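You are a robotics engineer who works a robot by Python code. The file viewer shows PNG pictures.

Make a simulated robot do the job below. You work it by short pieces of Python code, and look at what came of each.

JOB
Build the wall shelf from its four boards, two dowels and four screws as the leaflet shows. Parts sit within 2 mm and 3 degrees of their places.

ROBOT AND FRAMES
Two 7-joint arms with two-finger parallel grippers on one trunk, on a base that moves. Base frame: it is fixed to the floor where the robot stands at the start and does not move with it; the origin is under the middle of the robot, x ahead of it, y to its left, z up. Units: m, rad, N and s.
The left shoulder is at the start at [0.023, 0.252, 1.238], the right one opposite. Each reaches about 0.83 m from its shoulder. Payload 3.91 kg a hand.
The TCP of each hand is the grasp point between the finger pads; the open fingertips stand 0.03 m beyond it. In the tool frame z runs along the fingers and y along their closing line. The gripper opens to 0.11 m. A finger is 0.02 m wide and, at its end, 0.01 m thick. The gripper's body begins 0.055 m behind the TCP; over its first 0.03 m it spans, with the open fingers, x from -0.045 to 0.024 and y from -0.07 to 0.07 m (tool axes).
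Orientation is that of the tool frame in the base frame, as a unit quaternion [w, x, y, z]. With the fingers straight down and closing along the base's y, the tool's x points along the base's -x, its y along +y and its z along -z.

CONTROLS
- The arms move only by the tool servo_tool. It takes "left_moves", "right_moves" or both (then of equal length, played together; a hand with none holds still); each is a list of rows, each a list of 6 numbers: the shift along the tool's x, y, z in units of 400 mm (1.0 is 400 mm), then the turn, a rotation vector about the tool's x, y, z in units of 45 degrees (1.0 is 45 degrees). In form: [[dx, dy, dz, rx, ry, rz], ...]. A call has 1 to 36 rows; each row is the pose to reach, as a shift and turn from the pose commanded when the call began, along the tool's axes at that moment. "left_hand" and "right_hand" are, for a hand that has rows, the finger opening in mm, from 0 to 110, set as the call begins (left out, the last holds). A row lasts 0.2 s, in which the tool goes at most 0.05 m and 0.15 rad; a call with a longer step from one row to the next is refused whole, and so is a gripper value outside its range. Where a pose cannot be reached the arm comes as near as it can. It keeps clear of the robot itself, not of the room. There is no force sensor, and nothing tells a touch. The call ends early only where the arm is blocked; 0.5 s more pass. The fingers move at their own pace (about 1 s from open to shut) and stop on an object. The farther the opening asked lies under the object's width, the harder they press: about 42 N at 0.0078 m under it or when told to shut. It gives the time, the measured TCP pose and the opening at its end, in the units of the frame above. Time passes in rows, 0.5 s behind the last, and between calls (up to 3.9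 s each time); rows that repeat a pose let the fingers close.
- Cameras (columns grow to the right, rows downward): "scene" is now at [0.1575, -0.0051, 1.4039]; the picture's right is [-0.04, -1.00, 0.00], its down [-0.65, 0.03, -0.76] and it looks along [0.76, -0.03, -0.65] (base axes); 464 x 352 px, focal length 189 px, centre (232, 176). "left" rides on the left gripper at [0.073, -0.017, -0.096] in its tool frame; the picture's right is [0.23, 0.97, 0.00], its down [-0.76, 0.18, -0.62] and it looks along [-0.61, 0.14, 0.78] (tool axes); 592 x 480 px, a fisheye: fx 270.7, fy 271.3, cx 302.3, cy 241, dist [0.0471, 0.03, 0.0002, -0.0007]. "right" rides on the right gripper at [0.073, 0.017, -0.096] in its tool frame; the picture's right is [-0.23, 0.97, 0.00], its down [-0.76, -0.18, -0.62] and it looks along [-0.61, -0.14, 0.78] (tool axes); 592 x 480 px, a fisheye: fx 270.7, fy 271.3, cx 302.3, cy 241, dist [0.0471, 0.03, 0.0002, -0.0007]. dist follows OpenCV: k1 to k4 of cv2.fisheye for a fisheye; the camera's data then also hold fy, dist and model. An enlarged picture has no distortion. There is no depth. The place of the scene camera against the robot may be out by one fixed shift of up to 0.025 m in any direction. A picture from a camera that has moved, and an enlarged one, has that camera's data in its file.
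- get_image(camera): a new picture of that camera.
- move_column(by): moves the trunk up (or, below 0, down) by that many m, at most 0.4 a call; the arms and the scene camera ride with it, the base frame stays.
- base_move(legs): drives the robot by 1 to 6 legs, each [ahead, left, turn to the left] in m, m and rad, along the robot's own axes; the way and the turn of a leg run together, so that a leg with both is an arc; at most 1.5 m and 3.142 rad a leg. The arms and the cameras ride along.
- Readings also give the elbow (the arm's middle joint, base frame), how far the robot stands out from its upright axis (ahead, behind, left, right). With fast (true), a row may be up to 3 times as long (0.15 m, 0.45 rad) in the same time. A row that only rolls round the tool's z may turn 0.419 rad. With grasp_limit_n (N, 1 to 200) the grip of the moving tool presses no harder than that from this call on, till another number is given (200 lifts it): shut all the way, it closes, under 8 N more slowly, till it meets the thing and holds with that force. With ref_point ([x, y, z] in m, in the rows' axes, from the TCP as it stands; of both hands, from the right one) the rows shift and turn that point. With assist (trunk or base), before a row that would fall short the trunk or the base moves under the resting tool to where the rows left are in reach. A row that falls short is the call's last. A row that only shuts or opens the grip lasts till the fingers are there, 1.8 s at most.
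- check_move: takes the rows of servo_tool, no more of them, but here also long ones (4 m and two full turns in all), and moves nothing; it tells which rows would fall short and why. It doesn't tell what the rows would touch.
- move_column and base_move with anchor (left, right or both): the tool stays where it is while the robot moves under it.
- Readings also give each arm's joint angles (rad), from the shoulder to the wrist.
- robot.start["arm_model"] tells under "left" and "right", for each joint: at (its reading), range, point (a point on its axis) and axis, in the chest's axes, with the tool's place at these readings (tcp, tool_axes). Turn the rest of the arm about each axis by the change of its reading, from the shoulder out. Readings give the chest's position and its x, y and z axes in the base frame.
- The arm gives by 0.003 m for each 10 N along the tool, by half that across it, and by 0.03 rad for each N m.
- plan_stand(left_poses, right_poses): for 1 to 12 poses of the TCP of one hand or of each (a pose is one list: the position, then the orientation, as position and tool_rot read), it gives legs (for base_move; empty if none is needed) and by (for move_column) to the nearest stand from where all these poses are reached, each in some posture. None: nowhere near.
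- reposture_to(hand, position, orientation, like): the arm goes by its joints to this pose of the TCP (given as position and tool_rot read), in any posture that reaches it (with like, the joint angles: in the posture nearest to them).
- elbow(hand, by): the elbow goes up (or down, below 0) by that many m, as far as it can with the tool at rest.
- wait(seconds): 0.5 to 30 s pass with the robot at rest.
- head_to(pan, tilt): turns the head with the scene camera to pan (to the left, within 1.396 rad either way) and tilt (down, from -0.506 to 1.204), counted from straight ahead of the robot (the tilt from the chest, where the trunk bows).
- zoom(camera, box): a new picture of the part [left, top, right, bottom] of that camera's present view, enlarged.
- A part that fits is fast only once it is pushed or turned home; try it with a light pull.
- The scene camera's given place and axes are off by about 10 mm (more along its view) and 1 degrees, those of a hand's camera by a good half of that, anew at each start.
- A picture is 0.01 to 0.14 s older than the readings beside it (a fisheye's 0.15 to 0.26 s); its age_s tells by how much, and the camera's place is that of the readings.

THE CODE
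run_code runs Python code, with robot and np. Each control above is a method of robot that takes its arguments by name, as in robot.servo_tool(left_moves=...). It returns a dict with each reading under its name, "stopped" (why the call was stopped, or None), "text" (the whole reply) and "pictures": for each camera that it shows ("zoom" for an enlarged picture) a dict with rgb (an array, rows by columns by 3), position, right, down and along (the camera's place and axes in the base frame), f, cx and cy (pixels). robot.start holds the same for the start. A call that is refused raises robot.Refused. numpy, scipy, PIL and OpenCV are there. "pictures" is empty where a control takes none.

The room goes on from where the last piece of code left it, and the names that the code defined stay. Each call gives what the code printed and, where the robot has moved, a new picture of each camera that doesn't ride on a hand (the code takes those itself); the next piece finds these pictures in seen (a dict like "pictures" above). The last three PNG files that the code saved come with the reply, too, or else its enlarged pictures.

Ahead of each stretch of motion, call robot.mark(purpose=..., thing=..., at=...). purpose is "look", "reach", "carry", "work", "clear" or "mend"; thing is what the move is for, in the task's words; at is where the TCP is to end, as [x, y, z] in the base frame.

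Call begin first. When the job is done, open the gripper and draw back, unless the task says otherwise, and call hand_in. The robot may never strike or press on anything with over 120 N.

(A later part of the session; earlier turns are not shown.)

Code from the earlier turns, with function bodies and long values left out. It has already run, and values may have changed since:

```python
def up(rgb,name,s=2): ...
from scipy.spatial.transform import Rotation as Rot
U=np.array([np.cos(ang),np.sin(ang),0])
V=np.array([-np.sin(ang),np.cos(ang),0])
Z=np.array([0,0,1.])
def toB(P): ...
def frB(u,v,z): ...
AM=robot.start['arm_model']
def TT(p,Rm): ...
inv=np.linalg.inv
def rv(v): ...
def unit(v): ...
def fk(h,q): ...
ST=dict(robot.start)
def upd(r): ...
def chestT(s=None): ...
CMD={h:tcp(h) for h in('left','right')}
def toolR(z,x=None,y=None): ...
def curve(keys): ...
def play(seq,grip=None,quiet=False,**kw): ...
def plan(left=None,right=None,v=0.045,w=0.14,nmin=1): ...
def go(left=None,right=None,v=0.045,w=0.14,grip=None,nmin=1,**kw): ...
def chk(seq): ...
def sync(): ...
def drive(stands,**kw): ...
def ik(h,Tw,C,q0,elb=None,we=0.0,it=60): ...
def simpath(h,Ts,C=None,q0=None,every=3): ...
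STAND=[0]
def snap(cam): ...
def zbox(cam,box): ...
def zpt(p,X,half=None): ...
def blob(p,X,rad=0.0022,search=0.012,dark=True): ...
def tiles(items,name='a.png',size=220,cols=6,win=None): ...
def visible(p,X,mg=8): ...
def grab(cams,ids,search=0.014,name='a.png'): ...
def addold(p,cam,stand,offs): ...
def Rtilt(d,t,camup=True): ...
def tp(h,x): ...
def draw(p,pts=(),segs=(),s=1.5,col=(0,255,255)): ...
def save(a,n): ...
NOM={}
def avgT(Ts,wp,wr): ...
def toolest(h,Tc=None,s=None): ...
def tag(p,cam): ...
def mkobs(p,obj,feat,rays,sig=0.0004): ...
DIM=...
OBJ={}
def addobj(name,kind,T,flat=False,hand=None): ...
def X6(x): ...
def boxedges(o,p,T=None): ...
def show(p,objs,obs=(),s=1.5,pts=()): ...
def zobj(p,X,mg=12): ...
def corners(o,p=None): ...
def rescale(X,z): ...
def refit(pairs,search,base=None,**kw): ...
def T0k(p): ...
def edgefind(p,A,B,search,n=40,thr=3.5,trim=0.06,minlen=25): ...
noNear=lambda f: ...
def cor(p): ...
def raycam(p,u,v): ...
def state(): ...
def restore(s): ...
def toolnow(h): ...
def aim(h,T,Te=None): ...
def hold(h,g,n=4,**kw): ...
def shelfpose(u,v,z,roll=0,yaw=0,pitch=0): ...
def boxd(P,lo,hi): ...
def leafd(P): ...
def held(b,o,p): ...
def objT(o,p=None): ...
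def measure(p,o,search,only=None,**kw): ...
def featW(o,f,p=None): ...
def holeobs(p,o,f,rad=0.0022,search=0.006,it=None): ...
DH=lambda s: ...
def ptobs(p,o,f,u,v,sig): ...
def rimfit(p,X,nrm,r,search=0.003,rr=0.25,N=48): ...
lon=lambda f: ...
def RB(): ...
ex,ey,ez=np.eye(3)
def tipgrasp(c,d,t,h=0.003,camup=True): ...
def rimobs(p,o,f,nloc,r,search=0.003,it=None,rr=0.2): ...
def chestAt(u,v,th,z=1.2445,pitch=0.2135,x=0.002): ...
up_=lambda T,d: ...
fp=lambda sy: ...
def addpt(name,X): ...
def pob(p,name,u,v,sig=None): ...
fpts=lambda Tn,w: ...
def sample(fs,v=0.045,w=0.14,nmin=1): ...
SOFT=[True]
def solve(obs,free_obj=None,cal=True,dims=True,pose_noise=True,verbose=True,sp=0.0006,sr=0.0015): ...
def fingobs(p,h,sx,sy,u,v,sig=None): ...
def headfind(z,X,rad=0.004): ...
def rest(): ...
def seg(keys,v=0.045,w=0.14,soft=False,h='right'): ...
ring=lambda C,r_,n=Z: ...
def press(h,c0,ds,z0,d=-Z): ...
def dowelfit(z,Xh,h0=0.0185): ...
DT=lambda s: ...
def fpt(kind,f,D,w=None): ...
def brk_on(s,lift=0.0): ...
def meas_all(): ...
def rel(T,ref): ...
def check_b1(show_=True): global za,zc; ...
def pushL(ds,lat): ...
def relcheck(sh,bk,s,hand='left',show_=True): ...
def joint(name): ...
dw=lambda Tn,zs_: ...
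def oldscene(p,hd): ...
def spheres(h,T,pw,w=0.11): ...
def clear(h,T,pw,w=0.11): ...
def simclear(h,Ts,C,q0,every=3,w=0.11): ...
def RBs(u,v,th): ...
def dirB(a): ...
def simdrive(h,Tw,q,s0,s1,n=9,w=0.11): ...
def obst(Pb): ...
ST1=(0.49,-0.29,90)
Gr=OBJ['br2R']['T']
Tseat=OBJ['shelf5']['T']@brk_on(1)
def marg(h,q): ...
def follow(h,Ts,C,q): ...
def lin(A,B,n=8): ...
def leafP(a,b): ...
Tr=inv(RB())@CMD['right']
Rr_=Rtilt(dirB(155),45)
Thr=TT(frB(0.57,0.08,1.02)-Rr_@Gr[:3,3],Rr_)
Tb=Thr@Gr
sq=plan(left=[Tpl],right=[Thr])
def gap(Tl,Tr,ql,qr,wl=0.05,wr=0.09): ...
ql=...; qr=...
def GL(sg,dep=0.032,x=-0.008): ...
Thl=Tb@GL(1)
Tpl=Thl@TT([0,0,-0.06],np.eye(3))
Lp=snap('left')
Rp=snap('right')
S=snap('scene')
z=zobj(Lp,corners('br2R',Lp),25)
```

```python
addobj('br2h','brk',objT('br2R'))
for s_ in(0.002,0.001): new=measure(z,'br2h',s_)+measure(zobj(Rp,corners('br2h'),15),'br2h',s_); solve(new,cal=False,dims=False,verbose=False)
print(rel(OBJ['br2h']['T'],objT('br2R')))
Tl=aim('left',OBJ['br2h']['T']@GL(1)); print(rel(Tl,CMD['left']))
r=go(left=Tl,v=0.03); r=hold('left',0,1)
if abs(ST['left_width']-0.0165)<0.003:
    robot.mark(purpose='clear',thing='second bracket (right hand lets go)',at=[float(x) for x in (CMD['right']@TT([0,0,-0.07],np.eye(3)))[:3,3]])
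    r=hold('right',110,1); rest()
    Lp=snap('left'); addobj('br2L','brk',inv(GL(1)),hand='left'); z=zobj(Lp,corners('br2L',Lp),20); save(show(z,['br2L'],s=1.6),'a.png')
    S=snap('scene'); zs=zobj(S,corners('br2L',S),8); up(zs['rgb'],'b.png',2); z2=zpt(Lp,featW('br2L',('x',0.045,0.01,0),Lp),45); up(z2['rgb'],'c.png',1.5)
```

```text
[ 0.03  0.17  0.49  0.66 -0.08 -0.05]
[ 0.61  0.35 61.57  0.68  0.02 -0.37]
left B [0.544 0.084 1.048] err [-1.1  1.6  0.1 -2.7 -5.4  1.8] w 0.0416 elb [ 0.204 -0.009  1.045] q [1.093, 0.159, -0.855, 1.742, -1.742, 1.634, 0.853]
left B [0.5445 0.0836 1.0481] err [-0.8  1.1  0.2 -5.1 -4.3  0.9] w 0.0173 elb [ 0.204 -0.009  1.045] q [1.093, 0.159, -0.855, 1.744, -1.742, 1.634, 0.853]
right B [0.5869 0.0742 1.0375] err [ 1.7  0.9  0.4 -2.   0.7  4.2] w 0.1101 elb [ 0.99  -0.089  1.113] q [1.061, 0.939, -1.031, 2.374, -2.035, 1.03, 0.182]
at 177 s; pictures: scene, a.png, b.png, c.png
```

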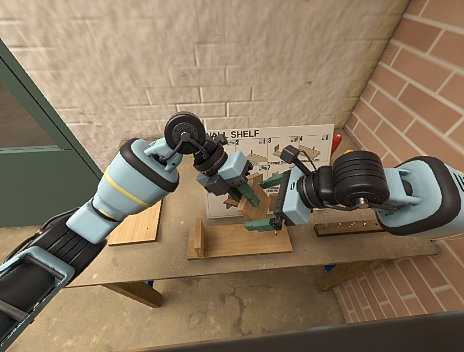

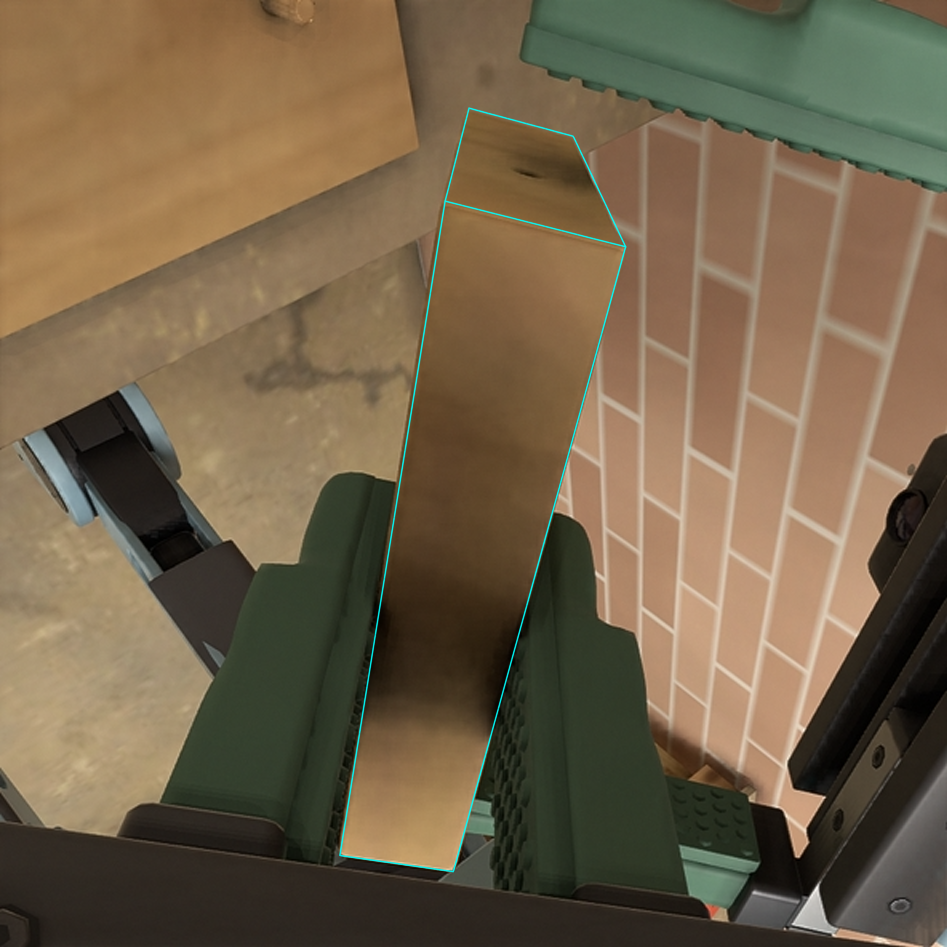

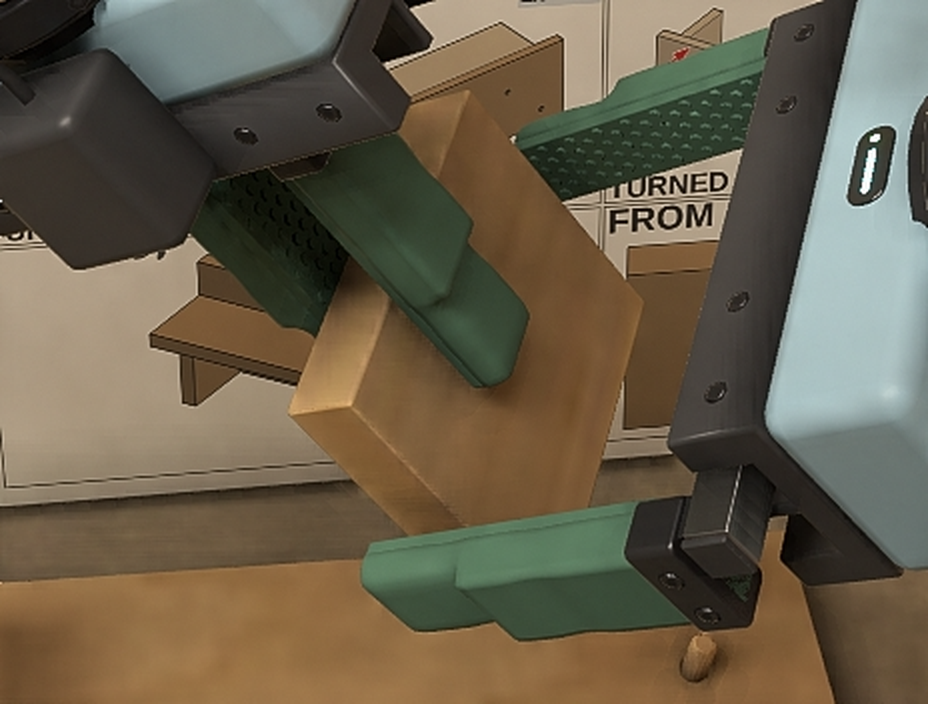

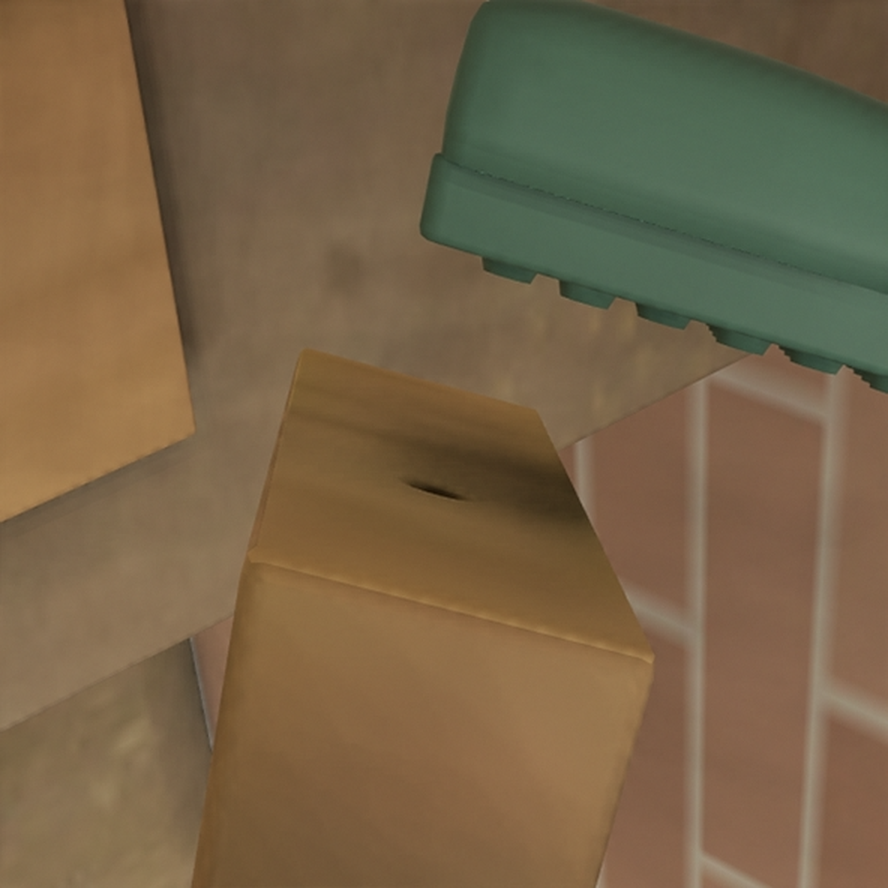

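```python
for s_ in(0.002,0.001): new=measure(z,'br2L',s_)+measure(zs,'br2L',s_); solve(new,cal=False,dims=False,verbose=False)
print(rel(OBJ['br2L']['T'],inv(GL(1))),[round(b['res'],1) for b in new])
Sh0=OBJ['shelf5']['T']; TILT=np.arctan2(0.010,0.080)
def shelfUp(u,v,tilt=TILT):   # contact corner (front edge, bracket side) at (u,v)
    Rs=rv(-U*tilt)@np.stack([U,Z,-V],1); return TT(frB(u,v,DIM['zt'])-Rs@np.array([0,-DIM['Ws']/2,-DIM['Ts']/2]),Rs)
def Gturn(s,t0,sd=0.048,dep=0.03):  # tool in shelf frame
    t=np.radians(t0); z_=np.array([0,-np.sin(t),np.cos(t)]); x_=np.array([0,np.cos(t),np.sin(t)])
    return TT(np.array([s*DIM['da'],DIM['Ws']/2,-DIM['Ts']/2-sd])+z_*(dep-0.03),toolR(z_,x=x_))
C=chestT()
qLs,e,_=ik('left',Tseat@GL(1),C,np.array([1.4,-0.3,-1.5,1.2,-2,1.6,-1.7])); print(qLs.round(2),e)
for t0 in(55,65,75,85):
    for h,s,T_,q_ in(('left',-1,up_(Tseat@GL(1),0.05),qLs),('right',1,CMD['right'],np.array(ST['right_joint angles']))):
        G=Gturn(s,t0); A=Sh0@G; B_=shelfUp(0.5385,0.055)@G
        qa,ma,ea,La,pa=follow(h,lin(T_,A,12),C,q_); qb,mb,eb,Lb,pb=follow(h,lin(A,B_,10),C,qa)
        print(t0,h,'%.2f %.4f'%(ma,ea),qa.round(1),toB(pa[3]).round(2),toB(pa[5]).round(2),'| %.2f %.4f'%(mb,eb),qb.round(1),toB(pb[3]).round(2),clear(h,B_,pb,0.04).round(3)[:2])
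```

```text
[-0.18 -0.14 -0.56  0.04 -0.32 -0.1 ] [1.6, 9.9, 0.3, 2.9, 0.4, 1.3, 0.5, 1.2, 0.3, 4.7, 2.6, 1.2, 0.5, 0.3, 7.3]
[ 1.34 -0.31 -1.54  1.09 -2.02  1.52 -1.76] 2.123763203266902e-08
55 left 0.00 0.0011 [ 1.6 -0.  -2.5  2.1 -2.9  1.8 -0.5] [0.26 0.05 1.17] [ 0.42 -0.12  0.97] | 0.12 0.0000 [ 1.7  0.1 -2.1  1.  -0.8  1.6 -2.4] [0.23 0.05 1.18] [-0.    0.41]
55 right 0.00 0.0499 [ 1.7  0.2 -2.6  2.3 -2.9  1.7 -0.4] [0.78 0.06 1.2 ] [ 0.62 -0.11  1.  ] | 0.00 0.0262 [ 1.8  0.3 -2.3  1.2 -0.7  1.4 -2.5] [0.81 0.06 1.22] [-0.002  0.165]
65 left 0.00 0.0150 [ 1.6 -0.1 -2.6  2.1 -2.9  1.9 -0.4] [0.29 0.04 1.16] [ 0.43 -0.14  0.95] | 0.03 0.0000 [ 1.8  0.1 -2.2  1.2 -0.9  1.3 -2.3] [0.21 0.06 1.22] [0.032 0.413]
65 right 0.00 0.0818 [ 1.7  0.  -2.6  2.3 -2.9  1.9 -0.3] [0.73 0.06 1.18] [ 0.59 -0.13  0.99] | 0.00 0.0485 [ 1.9  0.4 -2.4  1.4 -0.8  1.2 -2.4] [0.83 0.05 1.25] [0.03  0.178]
75 left 0.00 0.0483 [ 1.6 -0.2 -2.6  2.  -2.9  2.  -0.3] [0.32 0.03 1.15] [ 0.46 -0.15  0.94] | 0.00 0.0143 [ 1.8  0.2 -2.2  1.4 -1.   1.1 -2.2] [0.2  0.06 1.24] [0.052 0.416]
75 right 0.00 0.1207 [ 1.6 -0.1 -2.6  2.2 -2.9  2.  -0.2] [0.7  0.05 1.16] [ 0.57 -0.15  0.97] | 0.00 0.0801 [ 2.   0.4 -2.4  1.6 -1.   1.  -2.3] [0.84 0.05 1.28] [0.051 0.193]
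85 left 0.00 0.1032 [ 1.5 -0.3 -2.6  1.9 -2.9  2.  -0.3] [0.35 0.02 1.13] [ 0.48 -0.17  0.93] | 0.00 0.0444 [ 1.9  0.2 -2.3  1.6 -1.2  1.  -2. ] [0.2  0.05 1.27] [0.066 0.42 ]
85 right 0.00 0.1761 [ 1.6 -0.2 -2.6  2.1 -2.9  2.  -0.1] [0.67 0.04 1.14] [ 0.54 -0.17  0.96] | 0.00 0.1160 [ 2.   0.4 -2.5  1.7 -1.1  0.9 -2.1] [0.84 0.04 1.3 ] [0.065 0.202]
at 177 s; pictures: none, as the robot has not moved
```

```python
def ikfree(h,Tw,C,q0,elb=None,it=30,k=8):
    Tt_=inv(C)@Tw; q=np.array(q0,float)
    for _ in range(it):
        T,p,a=fk(h,q); e=np.r_[Tt_[:3,3]-T[:3,3],0.25*Rot.from_matrix(Tt_[:3,:3]@T[:3,:3].T).as_rotvec()]
        J=np.vstack([np.cross(a,T[:3,3]-p).T,0.25*a.T]); Jp=J.T@inv(J@J.T+1e-6*np.eye(6)); dq=Jp@e
        n=np.abs(dq).max(); q=q+dq*min(1,0.3/max(n,1e-9))
        if n<1e-4: break
    return q,np.linalg.norm(e),J,p
def wrapq(h,q):
    rg=np.array(AM[h]['range']); m=rg.mean(1); return (q-m+np.pi)%(2*np.pi)-np.pi+m
def family(h,T,C,seed=None,step=0.12):
    q=np.array([0.8,0.8,-0.8,1.8,-1.5,1.0,0]) if seed is None else np.array(seed)
    for tr in range(8):
        q1,e,J,p=ikfree(h,T,C,q,it=80)
        if e<1e-3 and wrapq(h,q1)[3]>0: break
        q=np.r_[0.8,0.8,-0.8,1.8,np.random.uniform(-2,2,3)]
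    else: return []
    q=q1; out=[]; nprev=None; tot=0; sw0=None
    for i in range(140):
        n=np.linalg.svd(J)[2][-1]; n=n if nprev is None or n@nprev>0 else -n; nprev=n
        q,e,J,p=ikfree(h,T,C,q+n*step,it=6); pw=p@C[:3,:3].T+C[:3,3]
        axs=unit(pw[5]-pw[1]); e1=unit(-Z-axs*(-Z@axs)); e2=np.cross(axs,e1)*(1 if h=='left' else -1); d=pw[3]-pw[1]; sw=np.degrees(np.arctan2(d@e2,d@e1))
        for qq in(q,q+np.array([0,0,0,0,np.pi,-2*q[5],np.pi])):
            qq=wrapq(h,qq); out.append((sw,qq,marg(h,qq),pw))
        if sw0 is not None: tot+=abs((sw-sw0+180)%360-180)
        sw0=sw
        if tot>365: break
    return out
def showfam(h,T,C,name='',n=3,thr=0.05):
    F=family(h,T,C)
    for sg in(1,-1):
        G=sorted([f for f in F if f[2]>thr and f[1][5]*sg>0],key=lambda f:f[0])
        if not G: print(name,h,'q6%+d none'%sg); continue
        b=max(G,key=lambda f:f[2]); print(name,h,'q6%+d sw %.0f..%.0f'%(sg,G[0][0],G[-1][0]),'best sw%.0f m%.2f'%(b[0],b[2]),b[1].round(1),'elb',toB(b[3][3]).round(2))
    return F
for t0 in(55,65,75):
    for h,s in(('left',-1),('right',1)):
        G=Gturn(s,t0); showfam(h,Sh0@G,C,'%d A'%t0); showfam(h,shelfUp(0.5385,0.055)@G,C,'%d B'%t0)
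```

```text
55 A left q6+1 sw -46..57 best sw15 m0.37 [ 0.2  0.3 -1.1  2.1  2.5  1.4 -2.1] elb [ 0.15 -0.26  0.92]
55 A left q6-1 sw -46..114 best sw45 m0.37 [ 0.7  0.5 -1.5  2.1 -0.5 -1.6  1.5] elb [ 0.11 -0.14  0.97]
55 B left q6+1 sw 67..138 best sw114 m0.45 [ 1.6  0.1 -2.1  1.  -0.8  1.6 -2.4] elb [0.23 0.05 1.18]
55 B left q6-1 sw 67..138 best sw114 m0.45 [ 1.6  0.1 -2.1  1.   2.3 -1.6  0.7] elb [0.23 0.05 1.18]
55 A right q6+1 sw -19..84 best sw29 m0.21 [ 0.   0.6 -0.8  2.3  2.6  1.2 -2. ] elb [ 0.91 -0.3   0.96]
55 A right q6-1 sw -38..111 best sw29 m0.21 [ 0.   0.6 -0.8  2.3 -0.6 -1.2  1.1] elb [ 0.91 -0.3   0.96]
55 B right q6+1 sw 73..139 best sw116 m0.45 [ 1.7  0.4 -2.1  1.2 -0.9  1.5 -2.5] elb [0.83 0.05 1.2 ]
55 B right q6-1 sw 73..139 best sw116 m0.45 [ 1.7  0.4 -2.1  1.2  2.2 -1.5  0.7] elb [0.83 0.05 1.2 ]
65 A left q6+1 sw -53..78 best sw41 m0.43 [ 0.6  0.5 -1.5  2.1  2.4  1.6 -1.6] elb [ 0.11 -0.16  0.96]
65 A left q6-1 sw -53..108 best sw41 m0.43 [ 0.6  0.5 -1.5  2.1 -0.7 -1.6  1.5] elb [ 0.11 -0.16  0.96]
65 B left q6+1 sw 59..141 best sw109 m0.55 [ 1.7  0.2 -2.   1.2 -1.   1.4 -2.3] elb [0.2  0.05 1.19]
65 B left q6-1 sw 59..141 best sw109 m0.55 [ 1.7  0.2 -2.   1.2  2.1 -1.4  0.9] elb [0.2  0.05 1.19]
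65 A right q6+1 sw -28..106 best sw83 m0.28 [ 1.1  0.7 -2.1  2.2  2.6  1.7 -1.2] elb [ 0.94 -0.07  1.06]
65 A right q6-1 sw -43..106 best sw87 m0.28 [ 1.1  0.7 -2.1  2.2 -0.5 -1.7  2. ] elb [ 0.93 -0.06  1.06]
65 B right q6+1 sw 65..136 best sw106 m0.54 [ 1.6  0.5 -2.   1.4 -1.2  1.5 -2.3] elb [0.87 0.04 1.19]
65 B right q6-1 sw 65..136 best sw106 m0.54 [ 1.6  0.5 -2.   1.4  2.  -1.5  0.8] elb [0.87 0.04 1.19]
75 A left q6+1 sw -56..79 best sw34 m0.51 [ 0.5  0.5 -1.5  2.   2.2  1.5 -1.6] elb [ 0.12 -0.19  0.94]
75 A left q6-1 sw -56..79 best sw34 m0.51 [ 0.5  0.5 -1.5  2.  -1.  -1.5  1.5] elb [ 0.12 -0.19  0.94]
75 B left q6+1 sw 53..140 best sw100 m0.63 [ 1.6  0.3 -1.9  1.4 -1.3  1.4 -2.1] elb [0.17 0.05 1.18]
75 B left q6-1 sw 53..140 best sw100 m0.63 [ 1.6  0.3 -1.9  1.4  1.8 -1.4  1.1] elb [0.17 0.05 1.18]
75 A right q6+1 sw -47..99 best sw69 m0.37 [ 0.8  0.8 -1.8  2.1  2.3  1.6 -1.3] elb [ 0.95 -0.13  1.02]
75 A right q6-1 sw -47..99 best sw69 m0.37 [ 0.8  0.8 -1.8  2.1 -0.9 -1.6  1.9] elb [ 0.95 -0.13  1.02]
75 B right q6+1 sw 59..136 best sw104 m0.64 [ 1.7  0.6 -1.9  1.6 -1.3  1.4 -2.2] elb [0.89 0.03 1.2 ]
75 B right q6-1 sw 59..136 best sw104 m0.64 [ 1.7  0.6 -1.9  1.6  1.8 -1.4  1. ] elb [0.89 0.03 1.2 ]
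at 177 s; pictures: none, as the robot has not moved
```

```python
SOFT[0]=True
GLm=inv(OBJ['br2L']['T']); Tab=Sh0@brk_on(1,0.032)@GLm
cR=CMD['right']; cL=CMD['left']
TwR=TT(frB(0.81,0.01,1.01),Rtilt(dirB(145),52))
fR=curve([cR,cR@TT([0,0,-0.05],np.eye(3)),TT(frB(0.72,0.03,1.06),cR[:3,:3]),TwR])
fL0=curve([cL,TT(frB(0.61,0.08,1.02),curve([cL,Tab])(0.6)[:3,:3]),up_(Tab,0.02),Tab])
sm=lambda x:(lambda y:y*y*(3-2*y))(np.clip(x,0,1))
fRr=lambda s:fR(sm(s/0.5)*0.5+np.clip(s/0.5,0,1)*0.5); fL=lambda s:fL0(np.clip((s-0.2)/0.8,0,1)**1.15)
sq=plan(left=fL,right=fRr); print(len(sq['left']))
ql,qr=np.array(ST['left_joint angles']),np.array(ST['right_joint angles']); cbL=np.array([OBJ['br2L']['T'][:3,:3]@(np.array([.045*a,.04*b,.009*c]))+OBJ['br2L']['T'][:3,3] for a in(-1,0,1) for b in(-1,0,1) for c in(-1,1)])
for i,(a,b) in enumerate(zip(sq['left'],sq['right'])):
    ql,qr,d,ij,c=gap(a,b,ql,qr,0.018,0.11); _,e,pr=ik('right',b,chestT(),qr); B_,rb=spheres('right',b,pr); Pb=cbL@a[:3,:3].T+a[:3,3]
    if i%2==0 or i==len(sq['left'])-1: print(i,d,c,(np.linalg.norm(Pb[:,None]-B_[None],axis=2)-rb).min().round(3),toB(Pb)[:,2].min().round(3),ql.round(1),qr.round(1),toB(pr[3]).round(2))
chk(sq)
```

```text
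26
0 0.029 0.118 0.008 0.982 [ 1.1  0.2 -0.9  1.7 -1.7  1.6  0.9] [ 1.1  1.  -1.   2.4 -2.   1.   0.2] [ 1.   -0.1   1.12]
2 0.07 0.118 0.073 0.982 [ 1.1  0.2 -0.9  1.7 -1.7  1.6  0.9] [ 1.1  1.3 -0.9  2.5 -1.7  0.9  0. ] [ 1.05 -0.16  1.18]
4 0.116 0.121 0.106 0.973 [ 1.1  0.1 -0.9  1.6 -1.7  1.7  0.6] [ 0.9  1.6 -0.9  2.5 -1.5  0.6 -0.3] [ 1.07 -0.24  1.24]
6 0.145 0.126 0.12 0.966 [ 1.2  0.1 -0.9  1.6 -1.7  1.7  0.3] [ 0.8  1.8 -1.1  2.4 -1.3  0.4 -0.7] [ 1.07 -0.28  1.28]
8 0.165 0.121 0.122 0.959 [ 1.2 -0.  -1.   1.5 -1.7  1.8  0. ] [ 0.9  1.8 -1.3  2.4 -0.9  0.3 -1.1] [ 1.07 -0.3   1.29]
10 0.164 0.12 0.113 0.952 [ 1.3 -0.1 -1.1  1.4 -1.7  1.8 -0.2] [ 1.   1.8 -1.4  2.4 -0.9  0.3 -1.2] [ 1.07 -0.3   1.29]
12 0.159 0.123 0.107 0.944 [ 1.3 -0.1 -1.1  1.3 -1.7  1.8 -0.5] [ 1.   1.8 -1.4  2.4 -0.9  0.3 -1.2] [ 1.07 -0.3   1.29]
14 0.138 0.129 0.107 0.934 [ 1.4 -0.2 -1.2  1.3 -1.7  1.8 -0.8] [ 1.   1.8 -1.4  2.4 -0.9  0.3 -1.2] [ 1.07 -0.3   1.29]
16 0.118 0.142 0.103 0.935 [ 1.4 -0.2 -1.2  1.2 -1.8  1.8 -1. ] [ 1.   1.8 -1.4  2.4 -0.9  0.3 -1.2] [ 1.07 -0.3   1.29]
18 0.106 0.158 0.096 0.938 [ 1.5 -0.3 -1.3  1.2 -1.8  1.8 -1.2] [ 1.   1.8 -1.4  2.4 -0.9  0.3 -1.2] [ 1.07 -0.3   1.29]
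20 0.101 0.148 0.097 0.921 [ 1.5 -0.3 -1.4  1.2 -1.9  1.7 -1.5] [ 1.   1.8 -1.4  2.4 -0.9  0.3 -1.2] [ 1.07 -0.3   1.29]
22 0.068 0.124 0.109 0.872 [ 1.4 -0.3 -1.5  1.2 -2.   1.6 -1.7] [ 1.   1.8 -1.4  2.4 -0.9  0.3 -1.2] [ 1.07 -0.3   1.29]
24 0.06 0.113 0.119 0.849 [ 1.4 -0.3 -1.5  1.1 -2.   1.6 -1.7] [ 1.   1.8 -1.4  2.4 -0.9  0.3 -1.2] [ 1.07 -0.3   1.29]
25 0.06 0.112 0.12 0.849 [ 1.4 -0.3 -1.5  1.1 -2.   1.6 -1.7] [ 1.   1.8 -1.4  2.4 -0.9  0.3 -1.2] [ 1.07 -0.3   1.29]
every row is in reach
at 177 s; pictures: scene
```

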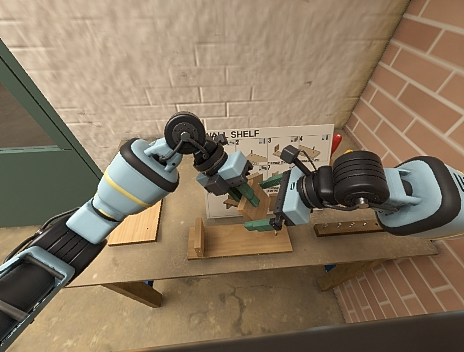

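```python
for pos,ph,tl in[((0.80,0.06,0.98),150,45),((0.79,0.07,0.96),160,45),((0.80,0.08,0.97),140,45),((0.80,0.05,0.96),160,35),((0.79,0.08,0.95),135,55),((0.80,0.10,0.96),125,55)]:
    T_=TT(frB(*pos),Rtilt(dirB(ph),tl)); f=curve([cR,cR@TT([0,0,-0.04],np.eye(3)),T_])
    q,m,e,L,pw=follow('right',[f(s) for s in np.linspace(0,1,15)],C,np.array(ST['right_joint angles']))
    print(pos,ph,tl,'%.2f'%m,q.round(2),toB(pw[3]).round(2),clear('right',T_,pw).round(3),gap(Tab,T_,ql,q,0.018,0.11)[2:4])
```

```text
(0.8, 0.06, 0.98) 150 45 0.03 [ 0.79  1.6  -1.05  2.22 -1.3   0.49 -0.75] [ 1.07 -0.24  1.24] [0.112 0.147 0.126 0.038 0.525] (np.float64(0.051), (np.int64(17), np.int64(24)))
(0.79, 0.07, 0.96) 160 45 0.05 [ 0.78  1.48 -1.02  2.1  -1.19  0.64 -0.99] [ 1.07 -0.22  1.2 ] [0.091 0.137 0.117 0.043 0.513] (np.float64(0.058), (np.int64(17), np.int64(24)))
(0.8, 0.08, 0.97) 140 45 0.02 [ 0.78  1.56 -1.05  2.23 -1.66  0.43 -0.3 ] [ 1.07 -0.23  1.22] [0.093 0.128 0.105 0.039 0.509] (np.float64(0.033), (np.int64(17), np.int64(24)))
(0.8, 0.05, 0.96) 160 35 0.05 [ 0.84  1.52 -1.05  2.19 -1.44  0.76 -0.74] [ 1.07 -0.23  1.22] [0.108 0.154 0.125 0.041 0.534] (np.float64(0.065), (np.int64(17), np.int64(16)))
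(0.79, 0.08, 0.95) 135 55 0.00 [ 0.64  1.54 -1.09  2.22 -2.13  0.13  0.11] [ 1.07 -0.23  1.21] [0.086 0.133 0.099 0.04  0.511] (np.float64(0.036), (np.int64(17), np.int64(24)))
(0.8, 0.1, 0.96) 125 55 0.00 [ 0.57  1.52 -0.97  2.25 -2.78  0.26  0.86] [ 1.07 -0.23  1.21] [0.079 0.111 0.088 0.041 0.497] (np.float64(0.02), (np.int64(17), np.int64(23)))
at 177 s; pictures: none, as the robot has not moved
```

```python
TwR=TT(frB(0.79,0.07,0.965),Rtilt(dirB(158),45))
fR=curve([cR,cR@TT([-0.025,0,-0.04],np.eye(3)),TwR])
fRr=lambda s:fR(sm(s/0.45)*0.6+np.clip(s/0.45,0,1)*0.4)
fL0=curve([cL,TT(frB(0.61,0.08,1.01),curve([cL,Tab])(0.65)[:3,:3]),up_(Tab,0.012),Tab]); fL=lambda s:fL0(np.clip((s-0.15)/0.85,0,1)**1.15)
sq=plan(left=fL,right=fRr); ql,qr=np.array(ST['left_joint angles']),np.array(ST['right_joint angles']); rec=[]
for i,(a,b) in enumerate(zip(sq['left'],sq['right'])):
    ql,qr,d,ij,c=gap(a,b,ql,qr,0.018,0.11); _,e,pr=ik('right',b,chestT(),qr); B_,rb=spheres('right',b,pr); Pb=cbL@a[:3,:3].T+a[:3,3]
    rec.append((d,(np.linalg.norm(Pb[:,None]-B_[None],axis=2)-rb).min(),marg('right',qr),marg('left',ql)))
print(np.array(rec).T.round(3)); chk(sq)
if np.array(rec)[:,0].min()>0.015 and np.array(rec)[:,1].min()>0:
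    robot.mark(purpose='carry',thing='second bracket',at=[float(x) for x in Tab[:3,3]])
    r=play(sq); rest()
    Lp=snap('left'); Rp=snap('right'); S=snap('scene')
    relcheck('shelf5','br2L',1)
    zr=zobj(Rp,np.vstack([corners('br2L',Rp),corners('shelf5')[4:]]),10); save(show(zr,['br2L','shelf5'],s=1.6,pts=[featW('shelf5',('dt',1))]),'b.png')
```

```text
[[0.032 0.049 0.071 0.09  0.111 0.132 0.149 0.16  0.159 0.144 0.13  0.117 0.106 0.097 0.09  0.085 0.082 0.08  0.069 0.058 0.055 0.062 0.058 0.054 0.054]
 [0.008 0.036 0.055 0.073 0.084 0.087 0.094 0.1   0.097 0.093 0.09  0.085 0.082 0.079 0.078 0.077 0.074 0.072 0.07  0.069 0.07  0.072 0.075 0.076 0.077]
 [0.1   0.047 0.056 0.117 0.199 0.278 0.342 0.384 0.392 0.392 0.392 0.392 0.392 0.392 0.392 0.392 0.392 0.392 0.392 0.392 0.392 0.392 0.392 0.392 0.392]
 [0.372 0.372 0.357 0.335 0.311 0.286 0.262 0.238 0.217 0.199 0.184 0.174 0.169 0.169 0.176 0.184 0.181 0.151 0.126 0.108 0.101 0.103 0.104 0.103 0.103]]
every row is in reach
left B [0.6578 0.0892 0.9273] err [ 1.   2.3  0.6 -0.4 -2.4  1.1] w 0.0173 elb [0.357 0.019 1.146] q [1.468, -0.297, -1.599, 1.141, -1.868, 1.506, -1.702]
right B [0.792  0.0684 0.9638] err [ 1.1 -2.3 -1.2 -2.6  0.6  2.4] w 0.1101 elb [ 1.073 -0.225  1.207] q [0.761, 1.497, -0.995, 2.117, -1.218, 0.621, -0.939]
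bracket vs seat (x=back,y=up,z=left) [-0.61 32.32 -0.41  0.15  0.36 -0.2 ] [0.4, 1.0, 1.8, 0.3, 1.6, 0.5, 1.3, 1.4, 0.8, 0.9, 0.6, 1.2, 0.1, 0.9, 0.5, 1.0, 2.0, 0.9, 0.5, 0.3, 0.5, 1.3]
at 183 s; pictures: scene, a.png, c.png, b.png
```

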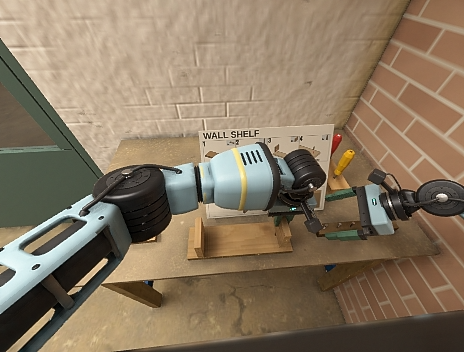

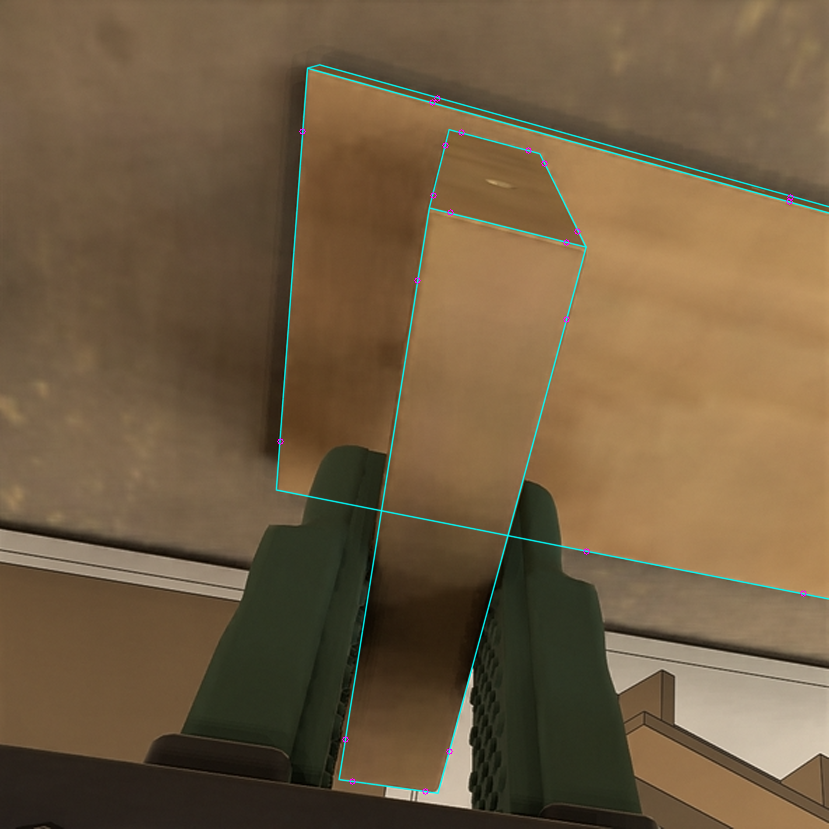

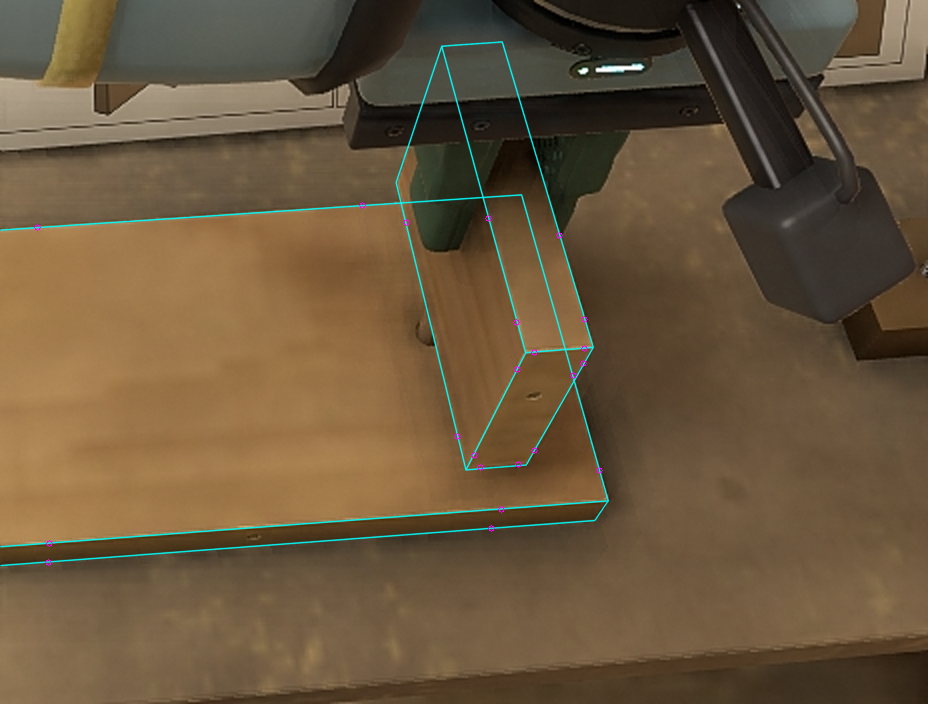

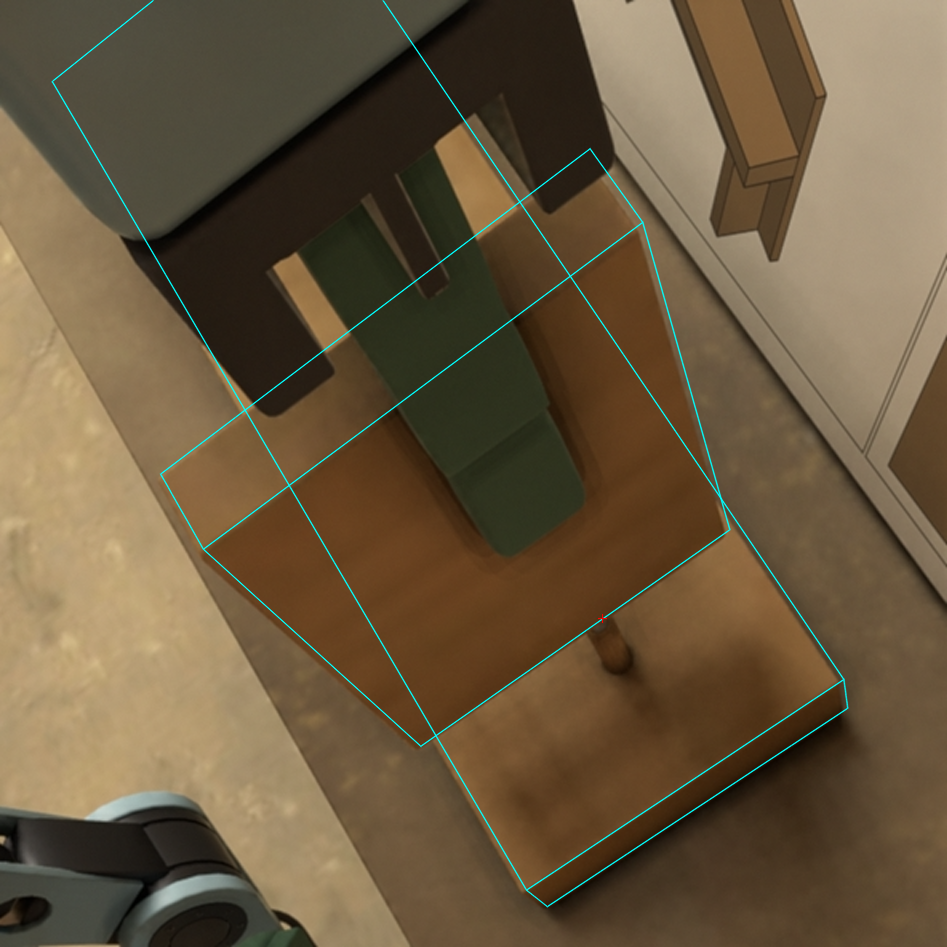

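```python
def rc3(sh='shelf5',bk='br2L',s=1,sv=True):
    Lp=snap('left'); S=snap('scene'); Rp=snap('right'); Xh=featW(sh,DH(s))
    za=zobj(Lp,np.vstack([corners(bk,Lp),corners(sh)[4:]]),10); zc=zpt(S,Xh+Z*0.03-V*0.02,45); zr=zobj(Rp,np.vstack([corners(bk,Rp),corners(sh)[4:]]),10)
    for sr_ in(0.003,0.0015,0.001):
        M=[measure(z_,sh,sr_,only=lambda f:not(f[0][1]==-s and f[1][1]==-s))+measure(z_,bk,min(0.002,sr_*0.8)) for z_ in(za,zc,zr)]
        new=sum(M,[]); solve(new,cal=False,dims=False,verbose=False)
    Tb_=X6tool(za)@OBJ[bk]['T'] if OBJ[bk]['hand'] else OBJ[bk]['T']
    print('bracket vs seat (x=back,y=up,z=left)',rel(Tb_,OBJ[sh]['T']@brk_on(s)),'max res',sorted([round(b['res'],1) for b in new])[-4:])
    if sv:
        for z_,m,n,k in zip((za,zc,zr),M,'acb',(1.4,2,1.4)): save(show(z_,[bk,sh],m,s=k),n+'.png')
    return Tb_
X6tool=lambda p:T0k(p)@inv(NOM[p['cam']])
Tb_=rc3(sv=False)
Tn=Tb_@inv(OBJ['br2L']['T']); Tgt=OBJ['shelf5']['T']@brk_on(1,0.0145)@inv(OBJ['br2L']['T']); Tc=aim('left',Tgt,Tn); print(rel(Tc,CMD['left']))
T_mid=up_(Tc,0.008)
r=go(left=[T_mid,Tc],v=0.008); rest(); Tb_=rc3()
```

```text
bracket vs seat (x=back,y=up,z=left) [-0.66 32.1  -0.55  0.19  0.29 -0.17] max res [2.0, 2.2, 2.2, 2.5]
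[ 0.53  0.4  17.62 -0.19  0.17  0.29]
left B [0.6585 0.0869 0.9097] err [ 1.2  0.4  0.6  1.5 -3.9 -1. ] w 0.0173 elb [0.359 0.016 1.137] q [1.443, -0.302, -1.621, 1.117, -1.881, 1.48, -1.719]
bracket vs seat (x=back,y=up,z=left) [ 0.14 15.69  0.23  0.12 -0.18 -0.11] max res [3.2, 3.7, 3.8, 3.9]
at 184 s; pictures: scene, a.png, c.png, b.png
```

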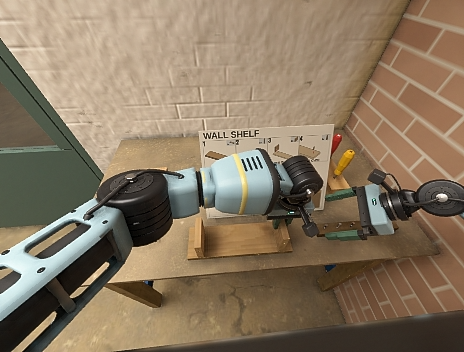

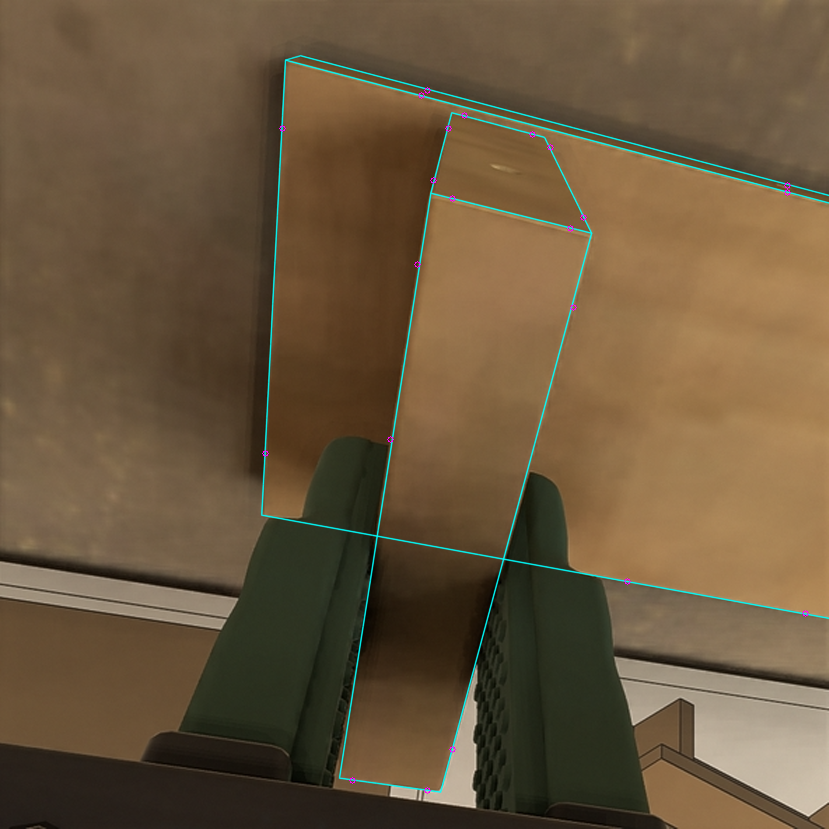

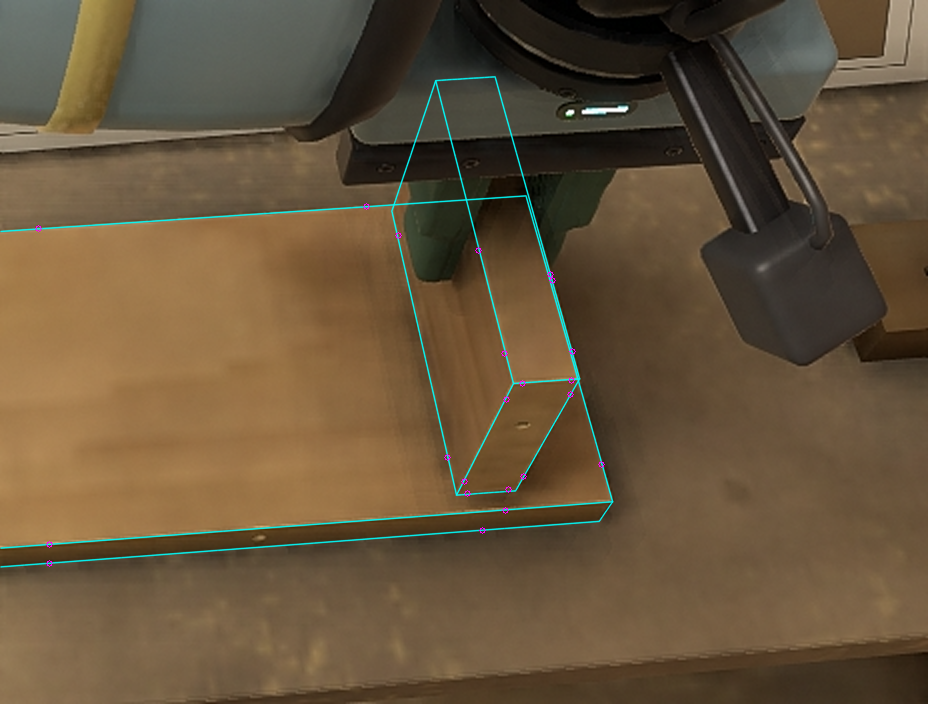

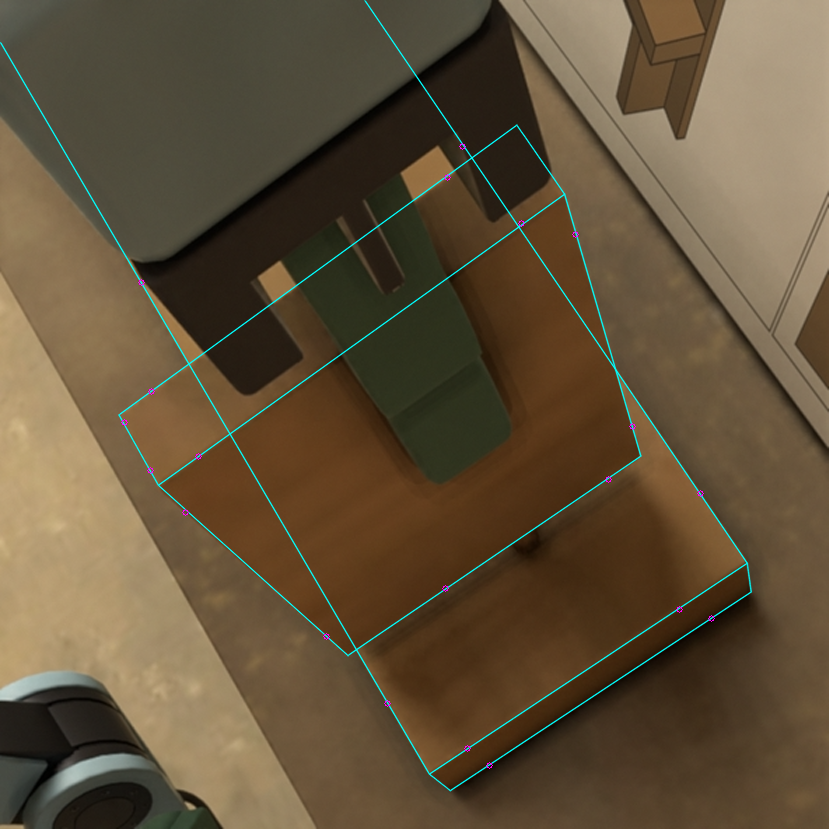

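```python
c0=CMD['left'].copy(); P0=toolest('left')[:3,3]; G0=OBJ['br2L']['T'].copy()
robot.mark(purpose='work',thing='second bracket (press home)',at=[float(x) for x in P0-Z*0.0157])
pushL([0.004,0.009,0.014,0.019,0.023,0.025],[0]*6); Tb_=rc3(); print('slip',rel(OBJ['br2L']['T'],G0))
```

```text
cmd 25.0 moved [  0.3854  -0.0702 -11.2676] err [ 0.9  0.7 14.9 -0.8 -3.9 -2.2]
bracket vs seat (x=back,y=up,z=left) [ 0.09  3.84  0.16 -0.07 -0.1  -0.01] max res [2.2, 3.6, 5.1, 7.2]
slip [-0.02 -0.05  0.18 -0.19  0.05  0.02]
at 186 s; pictures: scene, a.png, c.png, b.png
```

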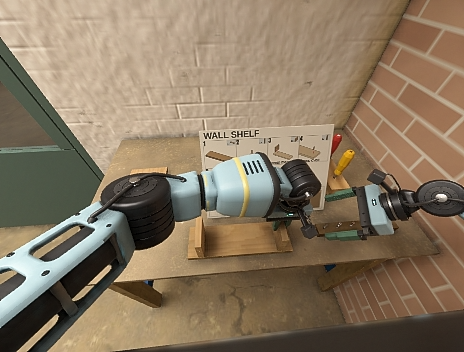

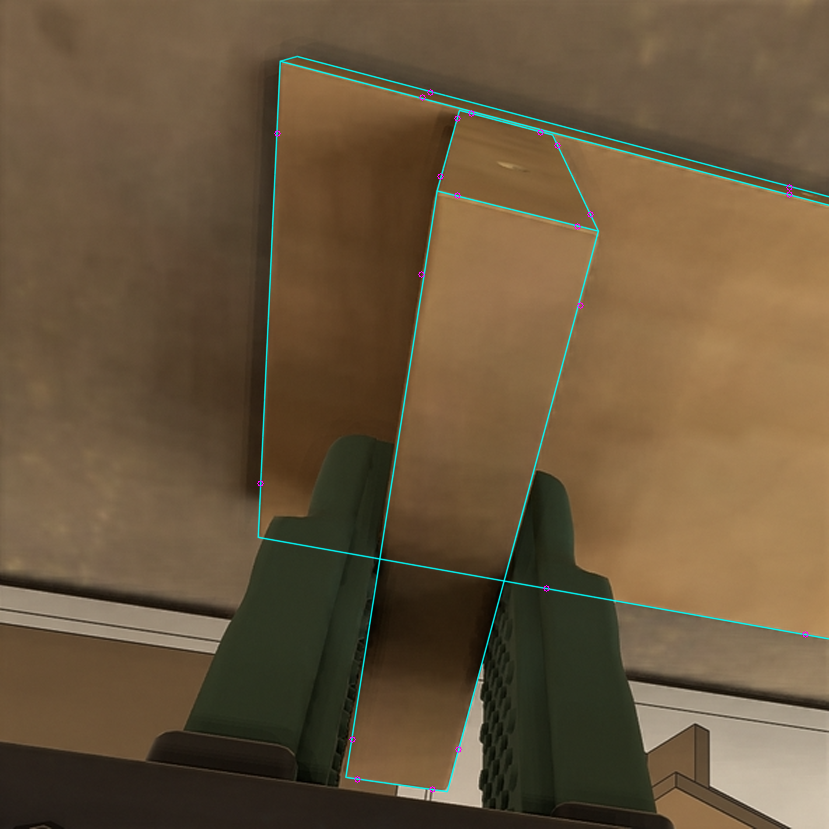

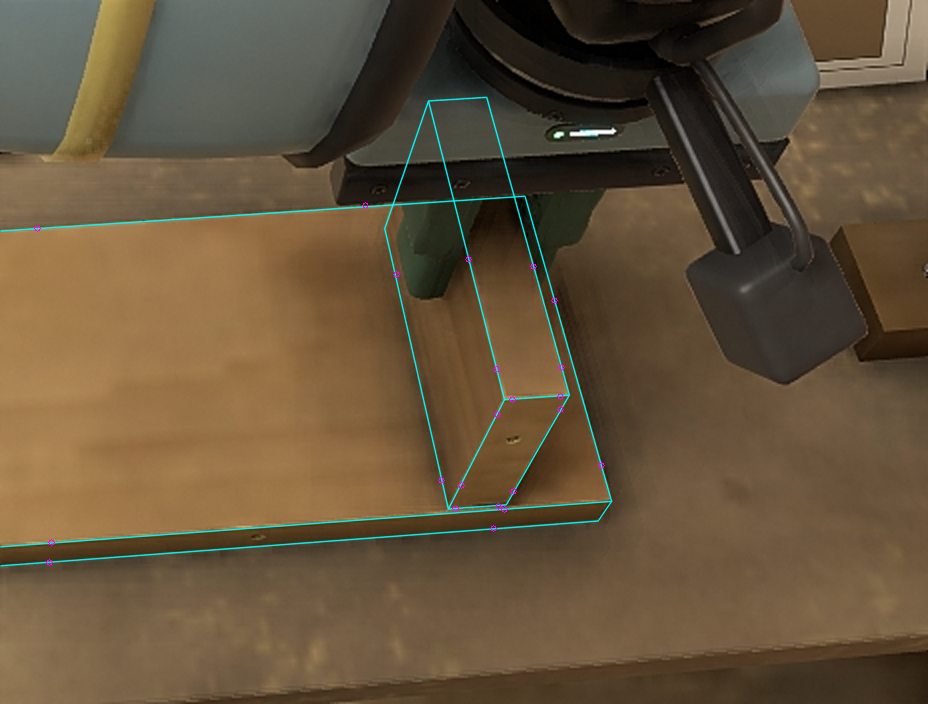

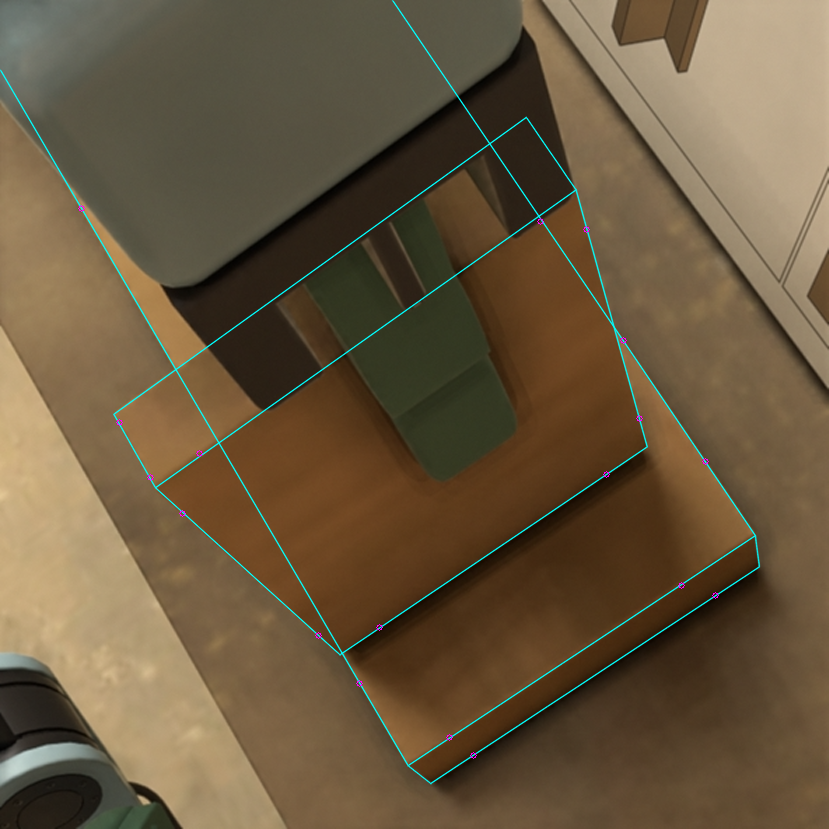

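```python
pushL([0.028,0.031,0.034,0.0355],[0]*4); Tb_=rc3(); print('slip',rel(OBJ['br2L']['T'],G0))
```

```text
cmd 35.5 moved [  0.3909  -0.0686 -11.2673] err [ 0.9  0.7 25.4 -0.8 -3.9 -2.2]
bracket vs seat (x=back,y=up,z=left) [ 0.11  3.96  0.17 -0.02 -0.08 -0.04] max res [2.9, 4.0, 4.1, 4.2]
slip [-0.01 -0.02  0.14 -0.2   0.03 -0.01]
at 187 s; pictures: scene, a.png, c.png, b.png
```

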